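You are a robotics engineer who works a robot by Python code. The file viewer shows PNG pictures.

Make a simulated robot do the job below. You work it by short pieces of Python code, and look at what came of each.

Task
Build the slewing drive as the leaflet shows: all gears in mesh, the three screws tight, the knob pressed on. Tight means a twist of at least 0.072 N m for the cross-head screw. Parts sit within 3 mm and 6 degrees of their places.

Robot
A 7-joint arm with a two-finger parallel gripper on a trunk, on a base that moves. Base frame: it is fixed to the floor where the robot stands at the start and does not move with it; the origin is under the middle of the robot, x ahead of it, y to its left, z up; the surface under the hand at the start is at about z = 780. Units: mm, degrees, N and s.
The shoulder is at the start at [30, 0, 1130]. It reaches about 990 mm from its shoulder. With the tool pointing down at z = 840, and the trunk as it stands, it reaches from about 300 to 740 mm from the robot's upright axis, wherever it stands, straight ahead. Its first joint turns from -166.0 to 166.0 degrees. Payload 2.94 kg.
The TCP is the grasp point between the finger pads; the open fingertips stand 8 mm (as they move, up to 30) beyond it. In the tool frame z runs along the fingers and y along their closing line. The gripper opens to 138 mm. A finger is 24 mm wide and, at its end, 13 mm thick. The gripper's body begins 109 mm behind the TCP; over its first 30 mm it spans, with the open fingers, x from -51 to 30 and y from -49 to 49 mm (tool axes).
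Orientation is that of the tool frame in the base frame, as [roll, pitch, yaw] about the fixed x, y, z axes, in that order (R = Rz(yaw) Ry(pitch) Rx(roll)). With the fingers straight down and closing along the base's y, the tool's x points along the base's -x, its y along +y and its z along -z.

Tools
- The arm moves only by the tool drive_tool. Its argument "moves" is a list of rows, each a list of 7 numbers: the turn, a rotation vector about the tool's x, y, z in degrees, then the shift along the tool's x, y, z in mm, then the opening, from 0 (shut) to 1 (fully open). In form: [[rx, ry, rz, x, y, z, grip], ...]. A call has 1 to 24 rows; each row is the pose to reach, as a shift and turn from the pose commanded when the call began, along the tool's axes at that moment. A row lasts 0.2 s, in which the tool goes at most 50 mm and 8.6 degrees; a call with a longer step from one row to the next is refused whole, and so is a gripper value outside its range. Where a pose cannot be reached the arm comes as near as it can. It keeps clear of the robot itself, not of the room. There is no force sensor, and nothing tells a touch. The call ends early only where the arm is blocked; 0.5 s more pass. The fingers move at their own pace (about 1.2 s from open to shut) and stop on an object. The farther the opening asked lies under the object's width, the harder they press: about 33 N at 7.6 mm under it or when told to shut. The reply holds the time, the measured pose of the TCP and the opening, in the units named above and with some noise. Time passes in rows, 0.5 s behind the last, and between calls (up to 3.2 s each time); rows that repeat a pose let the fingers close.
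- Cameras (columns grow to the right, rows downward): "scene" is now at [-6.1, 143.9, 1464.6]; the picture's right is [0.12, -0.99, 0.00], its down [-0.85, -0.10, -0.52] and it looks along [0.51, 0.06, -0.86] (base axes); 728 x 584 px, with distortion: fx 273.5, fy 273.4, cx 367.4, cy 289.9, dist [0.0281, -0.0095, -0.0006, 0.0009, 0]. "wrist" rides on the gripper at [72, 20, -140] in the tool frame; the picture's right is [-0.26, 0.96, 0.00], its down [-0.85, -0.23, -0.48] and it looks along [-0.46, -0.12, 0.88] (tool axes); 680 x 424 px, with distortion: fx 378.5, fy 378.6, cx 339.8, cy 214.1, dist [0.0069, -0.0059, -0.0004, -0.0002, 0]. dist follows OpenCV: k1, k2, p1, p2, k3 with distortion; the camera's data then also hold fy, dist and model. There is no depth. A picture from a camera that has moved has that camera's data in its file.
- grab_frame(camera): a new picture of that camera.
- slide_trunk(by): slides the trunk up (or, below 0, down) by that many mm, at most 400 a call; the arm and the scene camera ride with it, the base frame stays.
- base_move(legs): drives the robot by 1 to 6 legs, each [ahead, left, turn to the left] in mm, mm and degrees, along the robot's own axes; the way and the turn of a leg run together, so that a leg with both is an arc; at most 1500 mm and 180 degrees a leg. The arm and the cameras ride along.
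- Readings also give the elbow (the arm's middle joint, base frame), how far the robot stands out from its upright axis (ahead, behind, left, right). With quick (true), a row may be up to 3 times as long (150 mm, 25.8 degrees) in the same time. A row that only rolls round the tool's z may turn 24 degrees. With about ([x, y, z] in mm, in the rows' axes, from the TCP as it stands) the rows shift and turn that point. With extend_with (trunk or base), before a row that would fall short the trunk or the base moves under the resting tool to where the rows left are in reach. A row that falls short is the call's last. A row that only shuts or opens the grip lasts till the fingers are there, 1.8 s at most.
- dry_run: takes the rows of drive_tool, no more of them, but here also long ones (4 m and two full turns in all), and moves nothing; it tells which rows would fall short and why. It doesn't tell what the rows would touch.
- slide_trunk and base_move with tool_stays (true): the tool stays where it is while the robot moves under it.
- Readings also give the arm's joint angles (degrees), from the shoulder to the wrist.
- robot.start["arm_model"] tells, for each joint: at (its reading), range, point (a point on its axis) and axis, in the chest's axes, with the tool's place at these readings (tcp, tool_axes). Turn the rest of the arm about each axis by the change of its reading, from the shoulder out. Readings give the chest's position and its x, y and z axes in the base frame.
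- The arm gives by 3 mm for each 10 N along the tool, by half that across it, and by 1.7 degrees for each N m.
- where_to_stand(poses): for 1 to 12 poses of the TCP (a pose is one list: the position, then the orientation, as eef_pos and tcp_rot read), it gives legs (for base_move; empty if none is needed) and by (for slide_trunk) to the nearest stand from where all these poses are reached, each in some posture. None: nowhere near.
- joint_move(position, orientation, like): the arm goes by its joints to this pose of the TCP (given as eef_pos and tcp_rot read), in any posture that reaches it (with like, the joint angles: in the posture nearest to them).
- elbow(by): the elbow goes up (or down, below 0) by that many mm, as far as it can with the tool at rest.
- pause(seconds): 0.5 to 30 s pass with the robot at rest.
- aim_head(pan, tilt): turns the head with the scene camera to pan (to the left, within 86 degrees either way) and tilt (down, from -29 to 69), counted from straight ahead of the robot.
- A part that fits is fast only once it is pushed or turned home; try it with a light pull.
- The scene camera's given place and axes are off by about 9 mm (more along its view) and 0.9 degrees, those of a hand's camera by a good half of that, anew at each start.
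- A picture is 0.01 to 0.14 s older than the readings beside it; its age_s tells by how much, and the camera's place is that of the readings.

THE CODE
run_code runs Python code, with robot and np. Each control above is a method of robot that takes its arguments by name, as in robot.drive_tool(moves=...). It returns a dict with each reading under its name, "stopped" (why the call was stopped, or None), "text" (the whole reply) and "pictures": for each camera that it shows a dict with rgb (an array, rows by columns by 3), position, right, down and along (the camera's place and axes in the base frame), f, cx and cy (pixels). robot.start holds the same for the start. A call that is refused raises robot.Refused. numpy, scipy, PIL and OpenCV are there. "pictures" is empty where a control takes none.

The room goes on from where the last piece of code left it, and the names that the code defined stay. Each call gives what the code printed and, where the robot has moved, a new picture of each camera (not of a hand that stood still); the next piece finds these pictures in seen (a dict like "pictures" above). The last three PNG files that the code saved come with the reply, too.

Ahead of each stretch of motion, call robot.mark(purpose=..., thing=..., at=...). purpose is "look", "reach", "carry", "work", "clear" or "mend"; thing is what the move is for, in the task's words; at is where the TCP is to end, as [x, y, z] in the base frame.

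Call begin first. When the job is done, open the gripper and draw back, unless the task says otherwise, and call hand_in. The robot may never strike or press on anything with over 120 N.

Request:
begin()

```text
The code runs in /workdir/runs/start0.
t: 0.0
eef_pos: [430.0, 8.9, 1135.3]
tcp_rot: [-180.0, 0.1, -180.0]
grip_width: 137.7
joint angles: [-10.8, 3.9, -10.1, 105.0, 0.7, 71.2, 0.5]
elbow: [84.5, 3.5, 1483.4]
trunk travel left (down, up): [-350.0, 104.0]
robot x, y, heading: [-1.2, -1.1, -0.0]
stands out: [482.0, 283.0, 283.0, 283.0]
chest position: [0.1, 0.2, 1129.7]
chest axes: [[1.0, 0.0, 0.0], [0.0, 1.0, 0.0], [0.0, 0.0, 1.0]]
head pan, tilt: [6.9, 58.9]
at 0 s; pictures: scene, wrist
```

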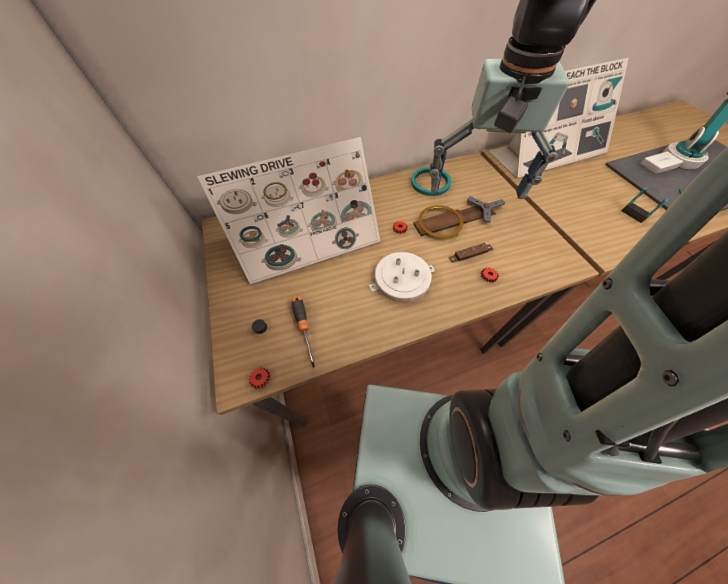

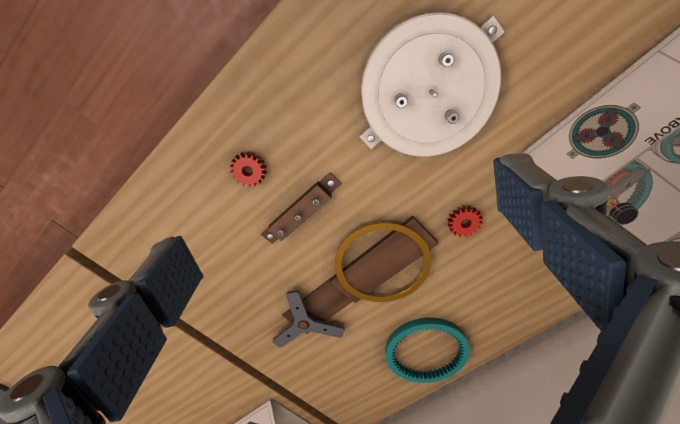

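```python
from PIL import Image
import cv2
print(robot.start.keys())
print(robot.start['arm_model'])
P=robot.start['pictures']
for k,v in P.items():
    print(k,{a:b for a,b in v.items() if a!='rgb'})
def crop(rgb,box,s,name):
    im=Image.fromarray(rgb).crop(box)
    im=im.resize((int(im.width*s),int(im.height*s)),Image.LANCZOS); im.save(name)
crop(P['scene']['rgb'],(190,130,390,290),6,'a.png')
crop(P['scene']['rgb'],(350,150,550,310),6,'b.png')
crop(P['wrist']['rgb'],(200,0,680,424),2.5,'c.png')
```

```text
dict_keys(['stopped', 'text', 't', 'eef_pos', 'tcp_rot', 'grip_width', 'joint angles', 'elbow', 'trunk travel left (down, up)', 'robot x, y, heading', 'stands out', 'chest position', 'chest axes', 'head pan, tilt', 'pictures', 'arm_model'])
{'at': [-10.78, 3.95, -10.07, 104.96, 0.73, 71.15, 0.5], 'range': [[-164.0, 164.0], [-84.0, 118.0], [-147.0, 147.0], [2.0, 147.0], [-164.0, 164.0], [-115.0, 115.0], [-172.0, 172.0]], 'point': [[30.0, 0.0, -140.0], [30.0, 0.0, 0.0], [37.3, 1.4, 107.7], [88.5, 5.0, 356.8], [205.5, 6.5, 353.0], [430.8, 8.5, 276.1], [430.8, 8.5, 206.1]], 'axis': [[0.0, 0.0, -1.0], [-0.1871, 0.9823, 0.0], [0.0677, 0.0129, 0.9976], [-0.0128, 0.9998, -0.012], [0.9463, 0.0082, -0.3231], [-0.0087, 1.0, 0.0001], [0.0, 0.0001, -1.0]], 'slides': [False, False, False, False, False, False, False], 'tcp': [430.8, 8.5, 4.1], 'tool_axes': [[-1.0, 0.0001, 0.0], [0.0001, 1.0, 0.0001], [0.0, 0.0001, -1.0]]}
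scene {'position': array([  -6.1,  143.9, 1464.6]), 'right': array([ 0.12  , -0.9928,  0.    ]), 'down': array([-0.8504, -0.1028, -0.516 ]), 'along': array([ 0.5122,  0.0619, -0.8566]), 'f': 273.5, 'cx': 367.4, 'cy': 289.9, 'fy': 273.4, 'dist': array([ 0.0281, -0.0095, -0.0006,  0.0009,  0.    ]), 'model': 'radial', 'age_s': 0.028}
wrist {'position': array([ 358.8,   29.1, 1273.3]), 'right': array([ 0.2623,  0.9649, -0.0014]), 'down': array([ 0.8491, -0.2301,  0.4755]), 'along': array([ 0.4585, -0.126 , -0.8797]), 'f': 378.5, 'cx': 339.8, 'cy': 214.1, 'fy': 378.6, 'dist': array([ 0.0069, -0.0059, -0.0004, -0.0002,  0.    ]), 'model': 'radial', 'age_s': 0.025}
at 0 s; pictures: a.png, b.png, c.png
```

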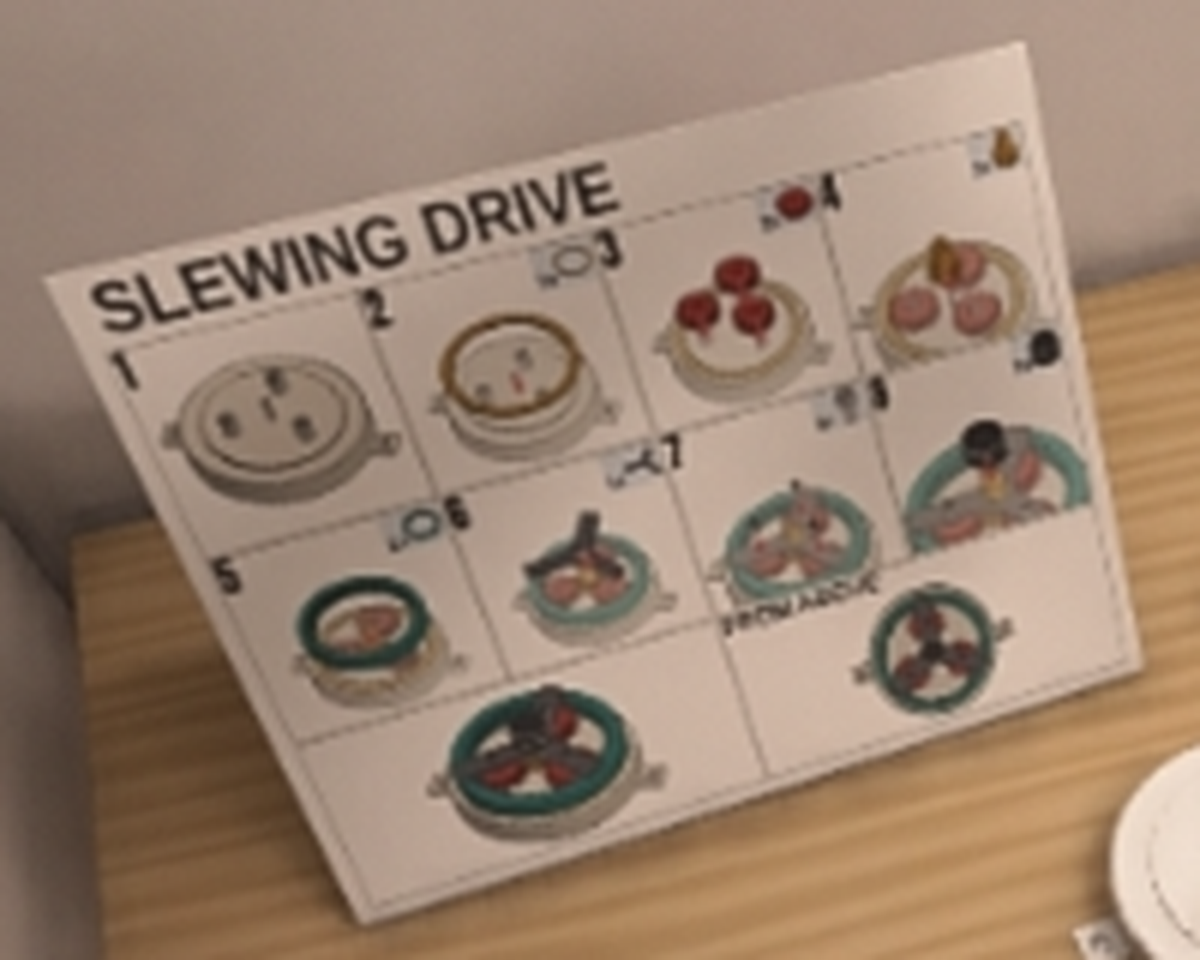

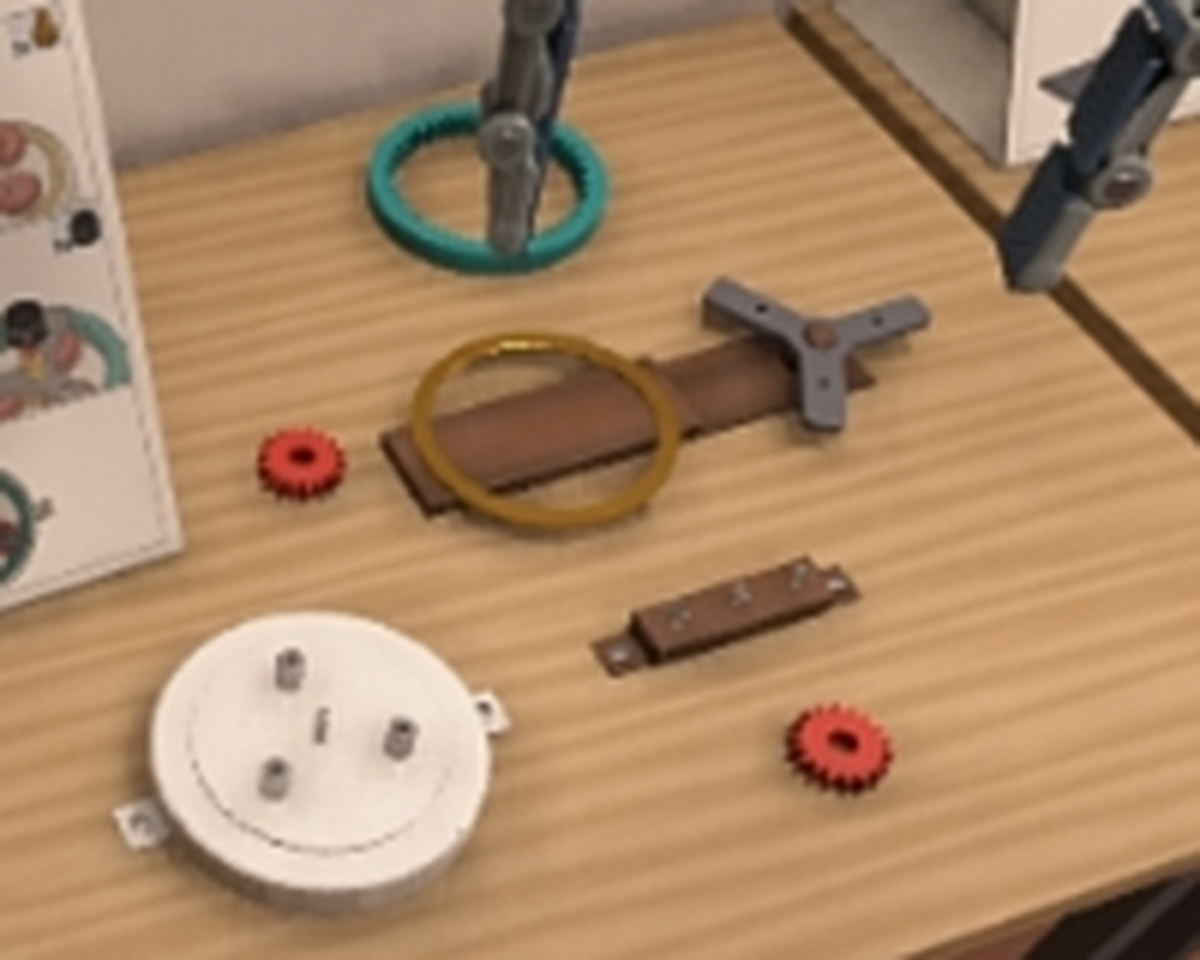

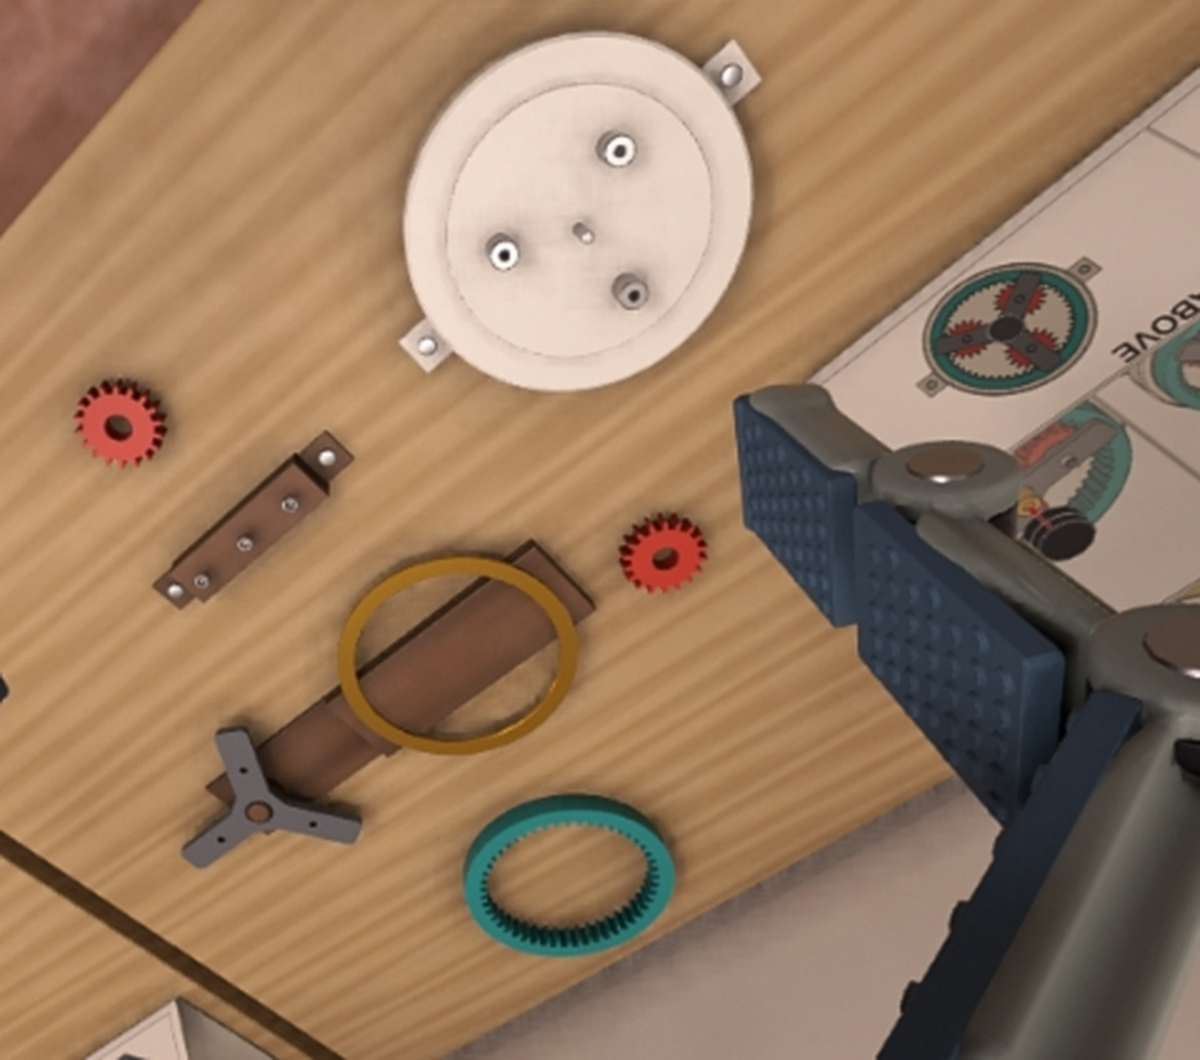

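```python
def avg(cam,n=8):
    acc=None
    for i in range(n):
        r=robot.grab_frame(camera=cam); p=r['pictures'][cam]
        acc=p['rgb'].astype(float) if acc is None else acc+p['rgb']
    p=dict(p); p['rgb']=np.clip(acc/n+.5,0,255).astype(np.uint8); p['f32']=(acc/n).astype(np.float32)
    p['r']={k:v for k,v in r.items() if k!='pictures'}
    return p
import time
t0=time.time()
S0=avg('scene'); W0=avg('wrist')
print(time.time()-t0, S0['r'])
crop(S0['rgb'],(180,30,728,430),2.6,'a.png')
crop(S0['rgb'],(200,260,400,420),6,'b.png')
crop(W0['rgb'],(0,0,680,424),2,'c.png')
```

```text
12.47335958480835 {'stopped': None, 'text': 'taken', 'taken': ''}
at 0 s; pictures: a.png, b.png, c.png
```

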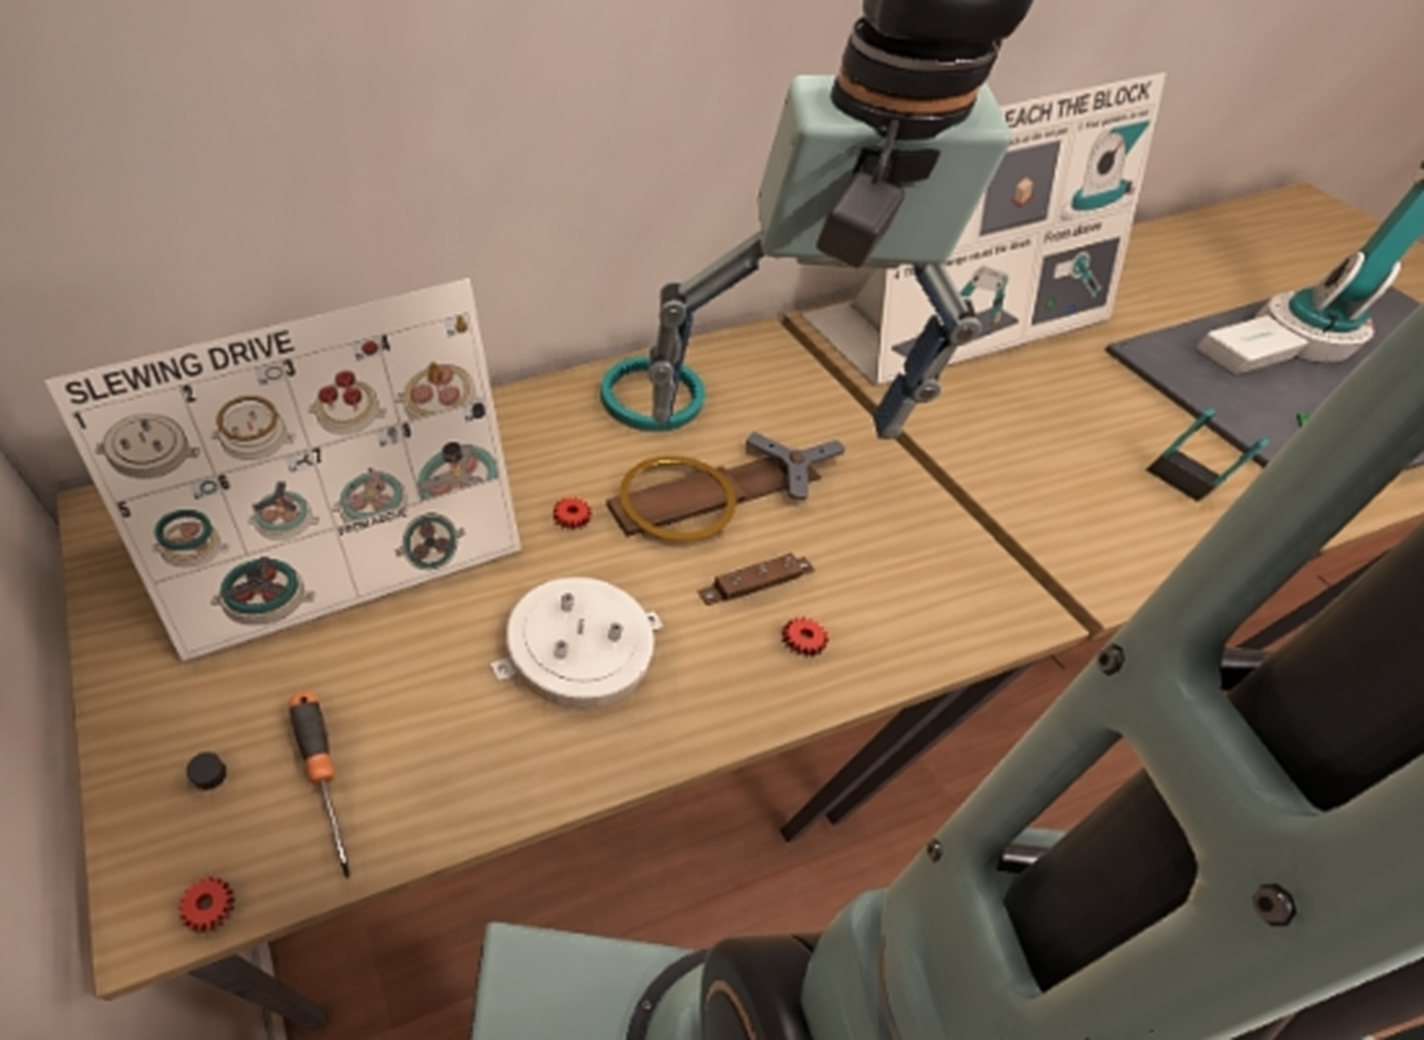

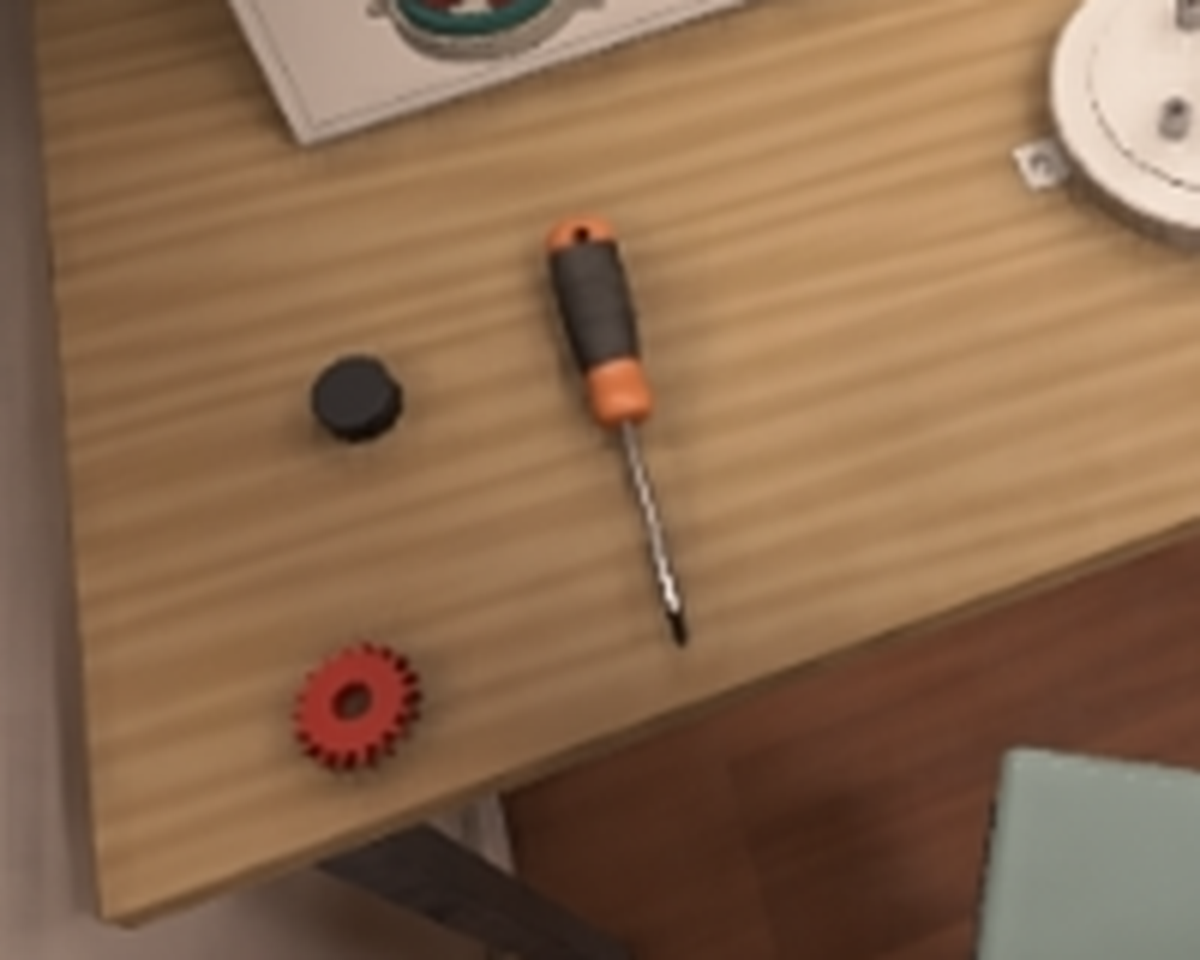

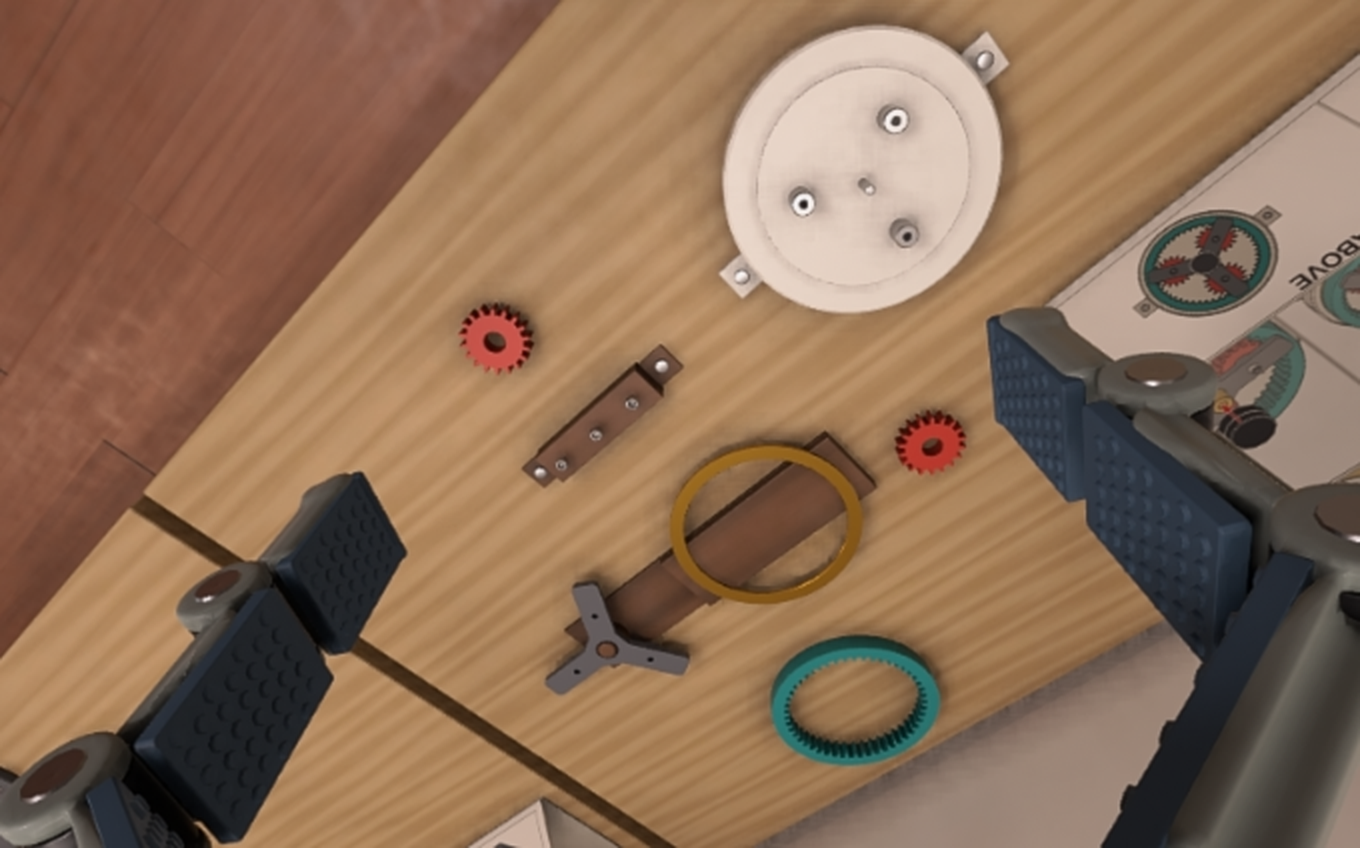

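```python
from scipy.spatial.transform import Rotation as Rot
from scipy.optimize import least_squares
np.set_printoptions(precision=2,suppress=True,linewidth=160)
def Kof(p): return np.array([[p['f'],0,p['cx']],[0,p.get('fy',p['f']),p['cy']],[0,0,1.]])
def Rof(p):
    M=np.array([p['right'],p['down'],p['along']]).T
    u,s,vt=np.linalg.svd(M); return u@vt
def ray(p,uv):
    uv=np.array(uv,float).reshape(-1,1,2)
    n=cv2.undistortPoints(uv,Kof(p),np.array(p['dist'],float)).reshape(-1,2)
    d=np.c_[n,np.ones(len(n))]@Rof(p).T
    return d/np.linalg.norm(d,axis=1)[:,None]
def onz(p,uv,z):
    d=ray(p,uv); o=np.array(p['position'])
    return (o+d*((z-o[2])/d[:,2])[:,None]).squeeze()
def proj(p,X):
    X=np.array(X,float).reshape(-1,3); c=(X-np.array(p['position']))@Rof(p)
    x=c[:,0]/c[:,2]; y=c[:,1]/c[:,2]; k1,k2,p1,p2,k3=p['dist']; r2=x*x+y*y
    f=1+k1*r2+k2*r2*r2+k3*r2**3
    xd=x*f+2*p1*x*y+p2*(r2+2*x*x); yd=y*f+p1*(r2+2*y*y)+2*p2*x*y
    return np.c_[p['f']*xd+p['cx'],p.get('fy',p['f'])*yd+p['cy']].squeeze()
def tri(obs):
    A=np.zeros((3,3));b=np.zeros(3)
    for p,uv in obs:
        d=ray(p,uv)[0];M=np.eye(3)-np.outer(d,d);A+=M;b+=M@np.array(p['position'])
    X=np.linalg.solve(A,b)
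    return X,[float(np.round(np.linalg.norm(proj(p,X)-np.array(uv)),2)) for p,uv in obs]
def rect(p,c,z,half,res,name=None,grid=None):
    # top view: up=+x, left=+y
    hx,hy=(half,half) if np.isscalar(half) else half
    nx=int(2*hx*res);ny=int(2*hy*res)
    xs=c[0]+hx-(np.arange(nx)+.5)/res; ys=c[1]+hy-(np.arange(ny)+.5)/res
    X,Y=np.meshgrid(xs,ys,indexing='ij')
    uv=proj(p,np.c_[X.ravel(),Y.ravel(),np.full(X.size,z)]).reshape(nx,ny,2).astype(np.float32)
    im=cv2.remap(p['rgb'],uv[...,0],uv[...,1],cv2.INTER_CUBIC)
    if grid:
        im=im.copy()
        for x in np.arange(np.ceil((c[0]-hx)/grid)*grid,c[0]+hx,grid):
            r=int((c[0]+hx-x)*res); ov=im.copy(); cv2.line(ov,(0,r),(ny,r),(0,0,255),1); im=cv2.addWeighted(ov,.35,im,.65,0); cv2.putText(im,'%g'%x,(2,r-2),0,.4,(0,0,255),1)
        for y in np.arange(np.ceil((c[1]-hy)/grid)*grid,c[1]+hy,grid):
            r=int((c[1]+hy-y)*res); ov=im.copy(); cv2.line(ov,(r,0),(r,nx),(0,0,255),1); im=cv2.addWeighted(ov,.35,im,.65,0); cv2.putText(im,'%g'%y,(r+2,12),0,.4,(0,0,255),1)
    if name: Image.fromarray(im).save(name)
    return im
def sb(u,v): return (350+(u+.5)/6-.5,150+(v+.5)/6-.5)
def wc(u,v): return (200+(u+.5)/2.5-.5,(v+.5)/2.5-.5)
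pairs={'gearA':((842,740),(118,427)),'gearB':((302,457),(664,558)),'spider':((821,333),(259,812)),'post1':((289,657),(634,295)),'post2':((401,728),(505,255)),'post3':((274,768),(620,151)),'lugR':((487,711),(428,345)),'lugL':((142,824),(731,75)),'scr1':((681,613),(290,505)),'scr2':((741,592),(245,544)),'scr3':((800,571),(201,581)),'holdL':((618,655),(326,457)),'holdR':((837,583),(175,591))}
for k,(a,b) in pairs.items():
    print(k,*tri([(S0,sb(*a)),(W0,wc(*b))]))
rect(S0,(550,100),780,(350,500),1.3,'a.png',50)
rect(W0,(550,100),780,(350,500),1.3,'b.png',50)
```

```text
gearA [ 519.8  -164.2   762.74] [3.27, 6.53]
gearB [654.17 122.35 805.57] [3.16, 7.61]
spider [ 814.44 -175.6   773.63] [3.59, 6.91]
post1 [498.01 121.18 824.46] [2.8, 7.1]
post2 [466.07  65.82 817.49] [3.06, 7.49]
post3 [434.33 124.02 820.  ] [2.86, 7.38]
lugR [510.56  19.28 778.49] [3.53, 8.03]
lugL [420.58 185.26 782.46] [3.23, 8.38]
scr1 [583.15 -80.41 780.41] [3.63, 7.64]
scr2 [ 604.52 -114.91  775.26] [3.43, 7.0]
scr3 [ 625.65 -149.95  770.8 ] [3.11, 6.15]
holdL [567.78 -53.66 760.15] [3.22, 6.83]
holdR [ 642.62 -179.42  744.53] [3.5, 6.71]
at 0 s; pictures: a.png, b.png
```

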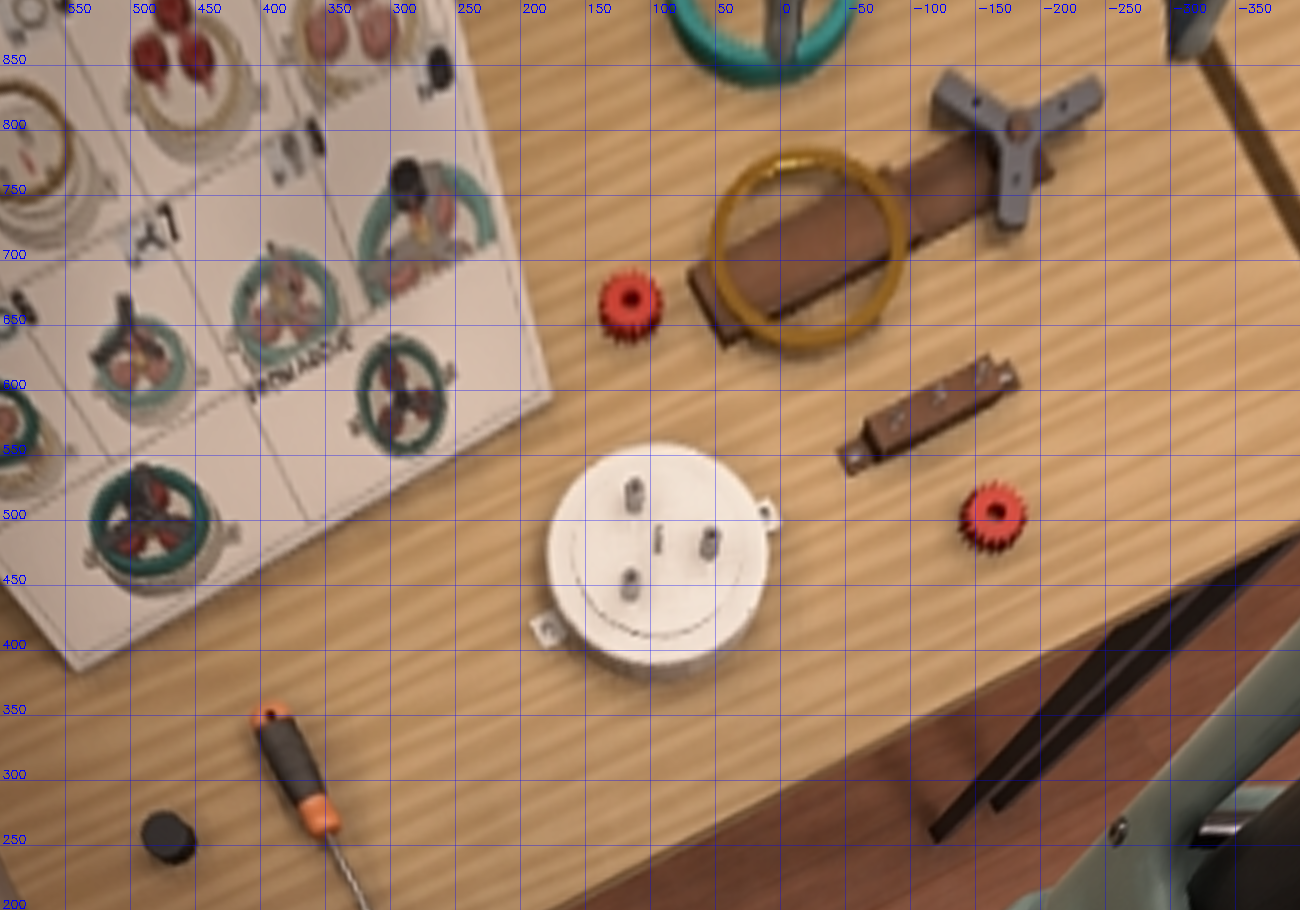

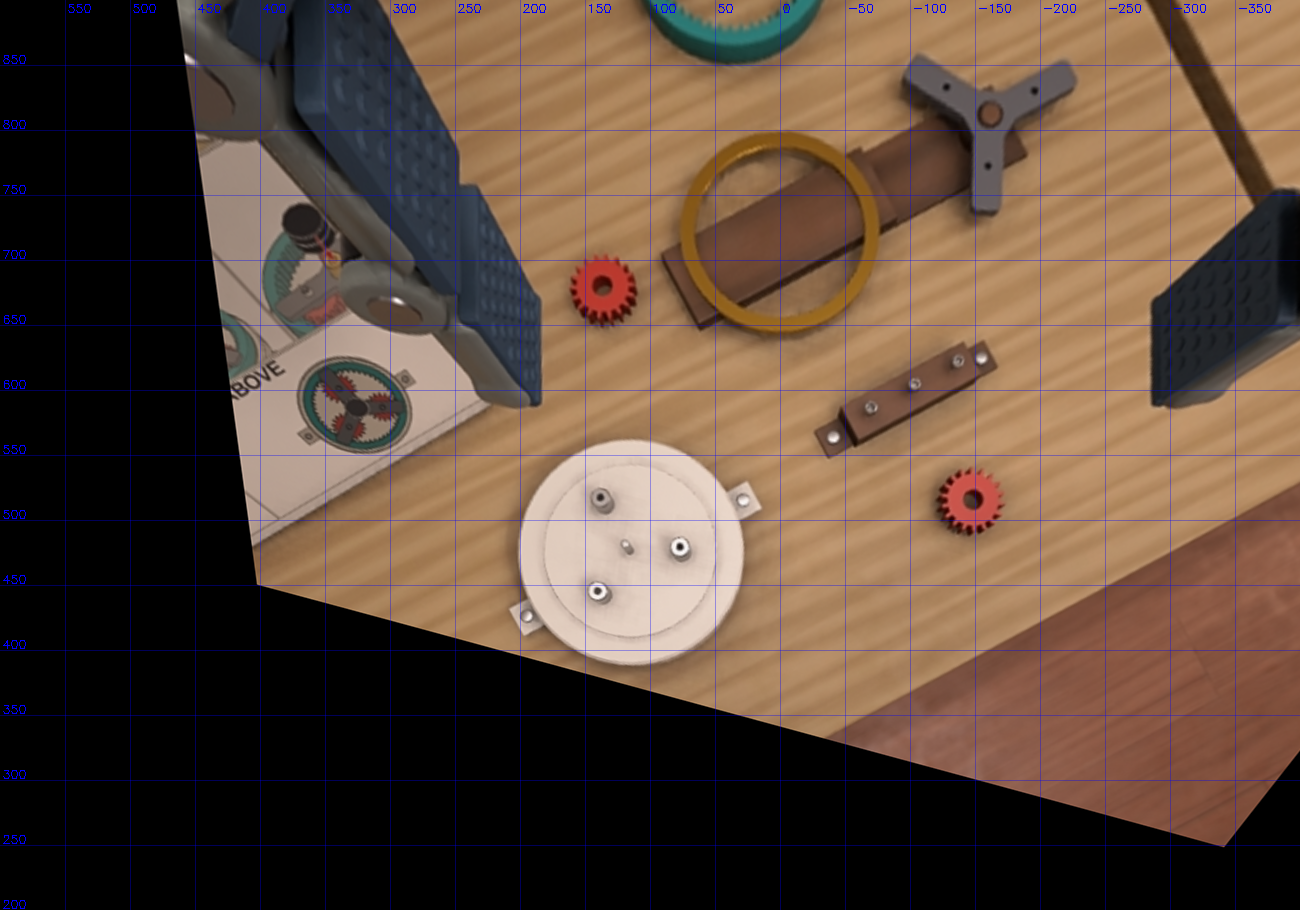

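```python
for i in range(4):
    r=robot.grab_frame(camera='wrist'); p=r['pictures']['wrist']; print(p['position'],np.round(p['along'],4).tolist(),np.round(p['right'],4).tolist(),p['age_s'])
rect(S0,(600,50),780,(650,850),0.75,'a.png',100)
crop(S0['rgb'],(528,60,728,280),5,'b.png')
crop(S0['rgb'],(0,0,728,584),1.8,'c.png')
print([m for m in dir(robot) if not m.startswith('_')])
```

```text
[ 358.8   29.1 1273.3] [0.4585, -0.126, -0.8797] [0.2623, 0.9649, -0.0014] 0.025
[ 358.8   29.1 1273.3] [0.4585, -0.126, -0.8797] [0.2623, 0.9649, -0.0014] 0.025
[ 358.8   29.1 1273.3] [0.4585, -0.126, -0.8797] [0.2623, 0.9649, -0.0014] 0.025
[ 358.8   29.1 1273.3] [0.4585, -0.126, -0.8797] [0.2623, 0.9649, -0.0014] 0.025
['Refused', 'start']
at 0 s; pictures: a.png, b.png, c.png
```

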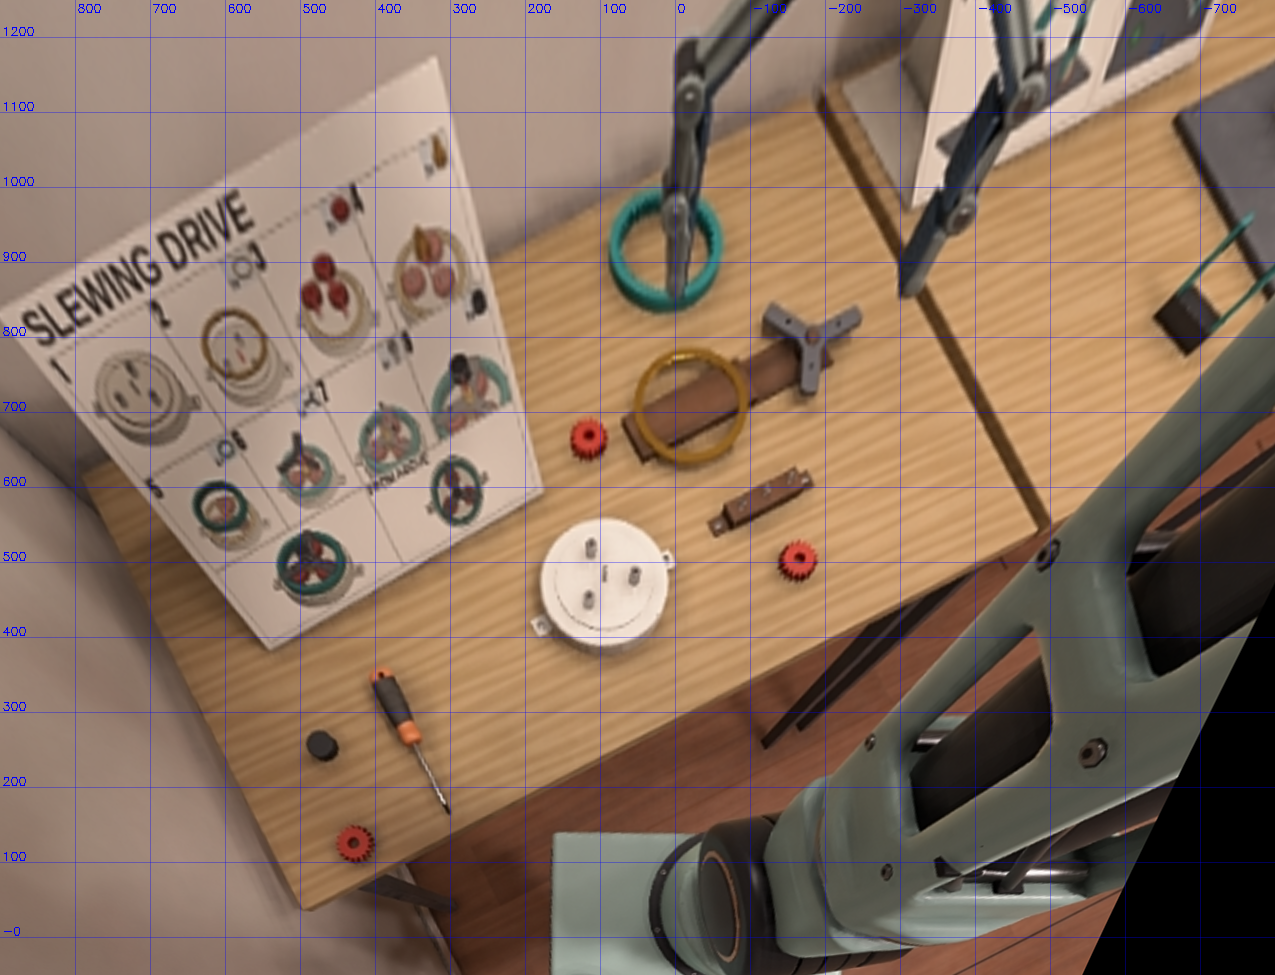

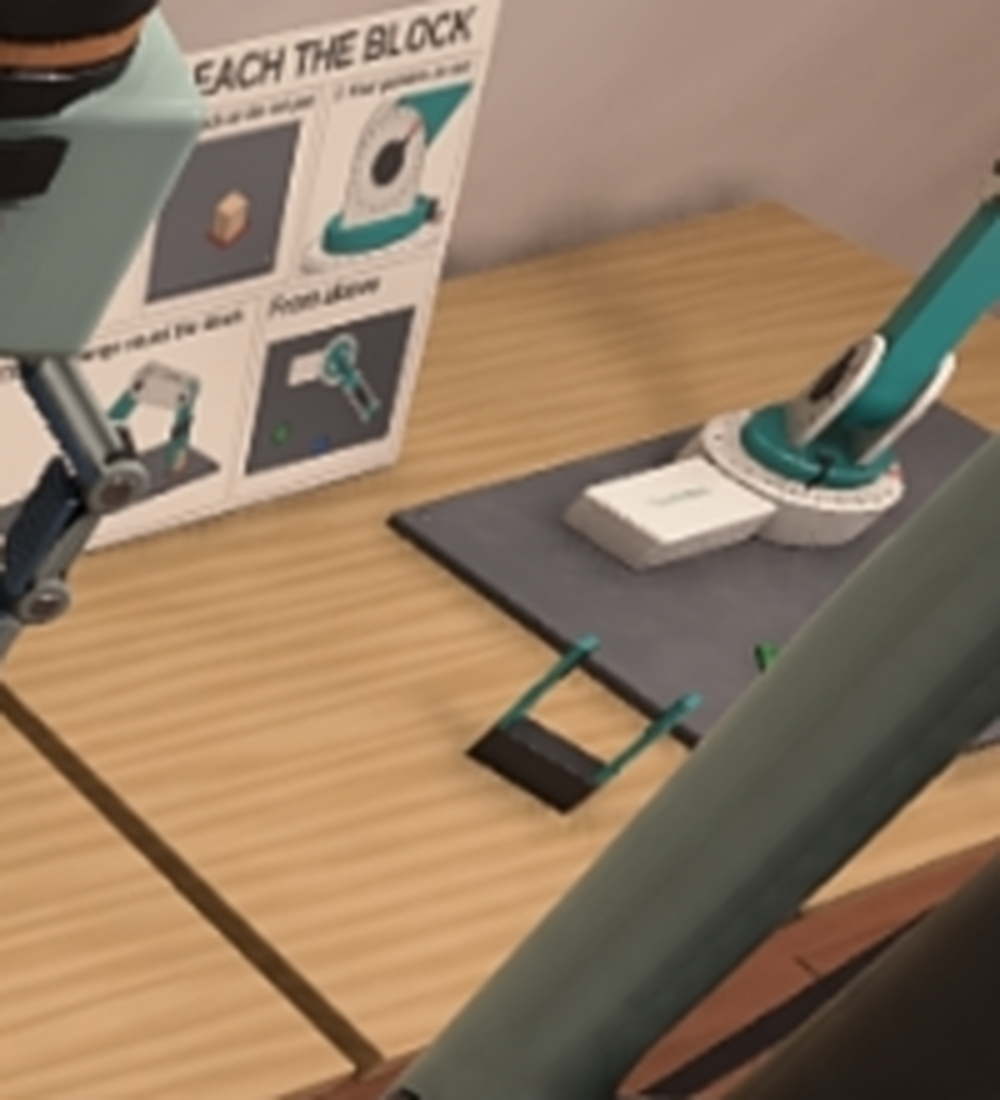

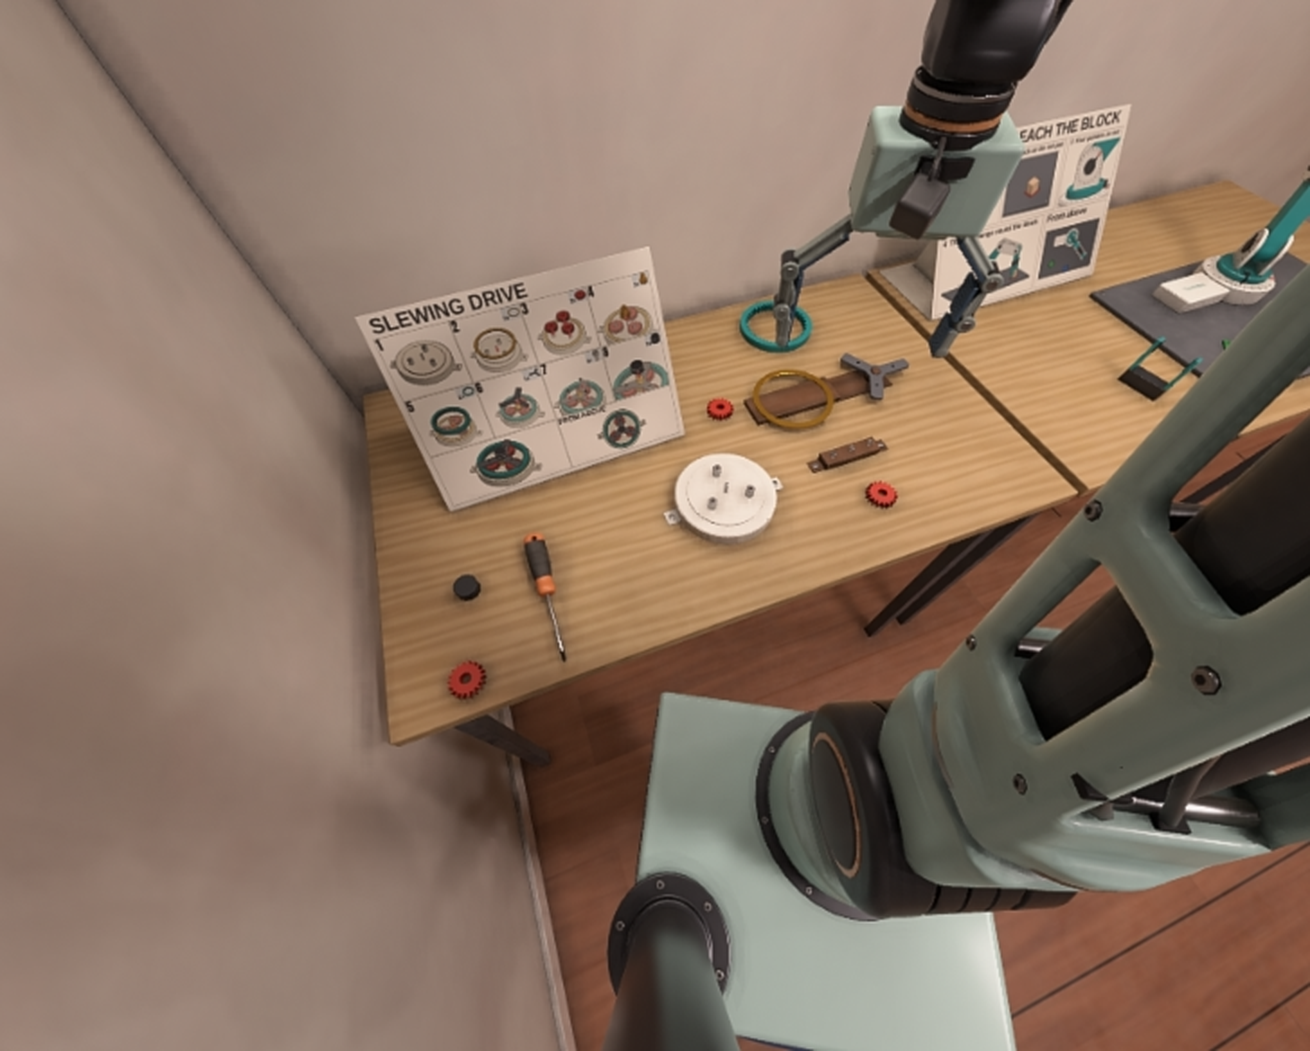

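```python
# table front edge from wrist view
e=onz(W0,[(283/1.0,0),(73,248)],780); print(e, np.degrees(np.arctan2(*(e[0]-e[1])[[1,0]]))-90)
th=np.radians(27.5); U=np.array([np.cos(th),np.sin(th),0]); V=np.array([-np.sin(th),np.cos(th),0])
print('edge u',e@U)
tgt=85*U-200*V; print(tgt)
Vm=np.array([[np.sin(th)/th,-(1-np.cos(th))/th],[(1-np.cos(th))/th,np.sin(th)/th]])
leg=np.linalg.solve(Vm,tgt[:2]); print(leg)
robot.mark(purpose='reach',thing='washer ring (stand at the table)',at=(tgt+430*U+9*V+[0,0,1134]).round().tolist())
r=robot.base_move(legs=[[float(leg[0]),float(leg[1]),27.5]])
print(r['text'])
```

```text
[[ 333.12  -31.32  780.  ]
 [ 565.33 -457.75  780.  ]] 28.570805515183253
edge u [281.02 290.09]
[ 167.75 -138.15    0.  ]
[ 131.36 -175.75]
t: 2.2
eef_pos: [545.7, 69.8, 1132.4]
tcp_rot: [179.9, 0.0, -152.2]
grip_width: 137.7
joint angles: [-10.8, 4.0, -10.1, 104.9, 0.7, 71.2, 0.5]
elbow: [244.3, -92.2, 1485.6]
trunk travel left (down, up): [-350.0, 104.0]
robot x, y, heading: [169.0, -141.8, 27.5]
stands out: [482.0, 283.0, 283.0, 283.0]
chest position: [170.1, -139.7, 1130.5]
chest axes: [[0.8843, 0.4669, 0.0001], [-0.4669, 0.8843, -0.0003], [-0.0002, 0.0002, 1.0]]
head pan, tilt: [6.9, 58.9]
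at 2 s; pictures: scene, wrist
```

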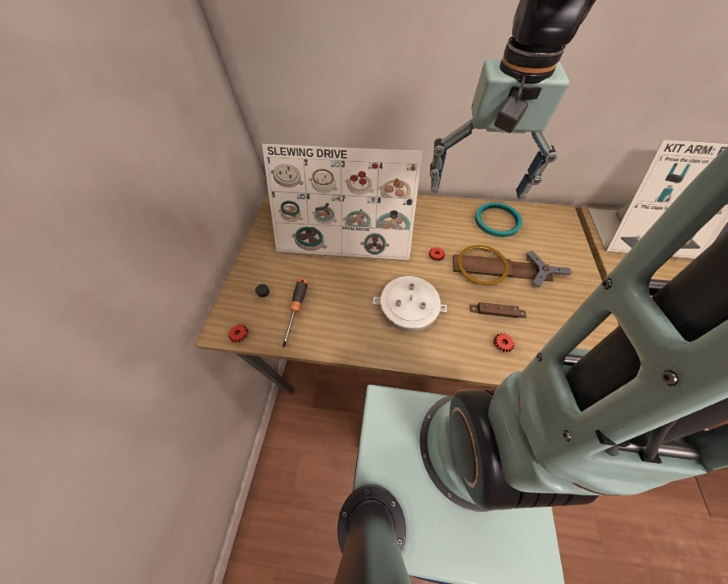

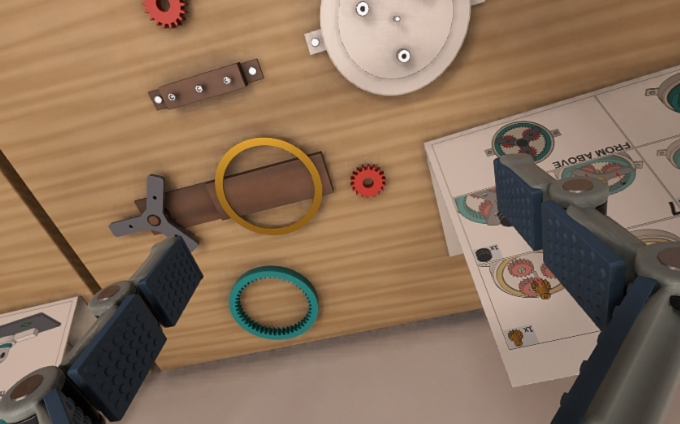

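```python
S1=avg('scene',4); W1=avg('wrist',4)
last=r
crop(S1['rgb'],(255,135,435,270),7,'a.png')
crop(W1['rgb'],(400,60,680,400),4,'b.png')
crop(W1['rgb'],(90,0,490,350),3.3,'c.png')
def toolR(rot): return Rot.from_euler('xyz',rot,degrees=True).as_matrix()
for p,rr in ((W0,robot.start),(W1,r)):
    Rt=toolR(rr['tcp_rot']); print(Rt.T@(p['position']-np.array(rr['eef_pos'])), np.round(Rt.T@Rof(p),4).T.tolist())
```

```text
[  70.96   20.2  -138.12] [[-0.2623, 0.965, 0.0019], [-0.8499, -0.2301, -0.474], [-0.457, -0.126, 0.8805]]
[  70.48   19.88 -140.27] [[-0.2612, 0.9653, 0.0026], [-0.8492, -0.2285, -0.476], [-0.4589, -0.1265, 0.8794]]
at 2 s; pictures: a.png, b.png, c.png
```

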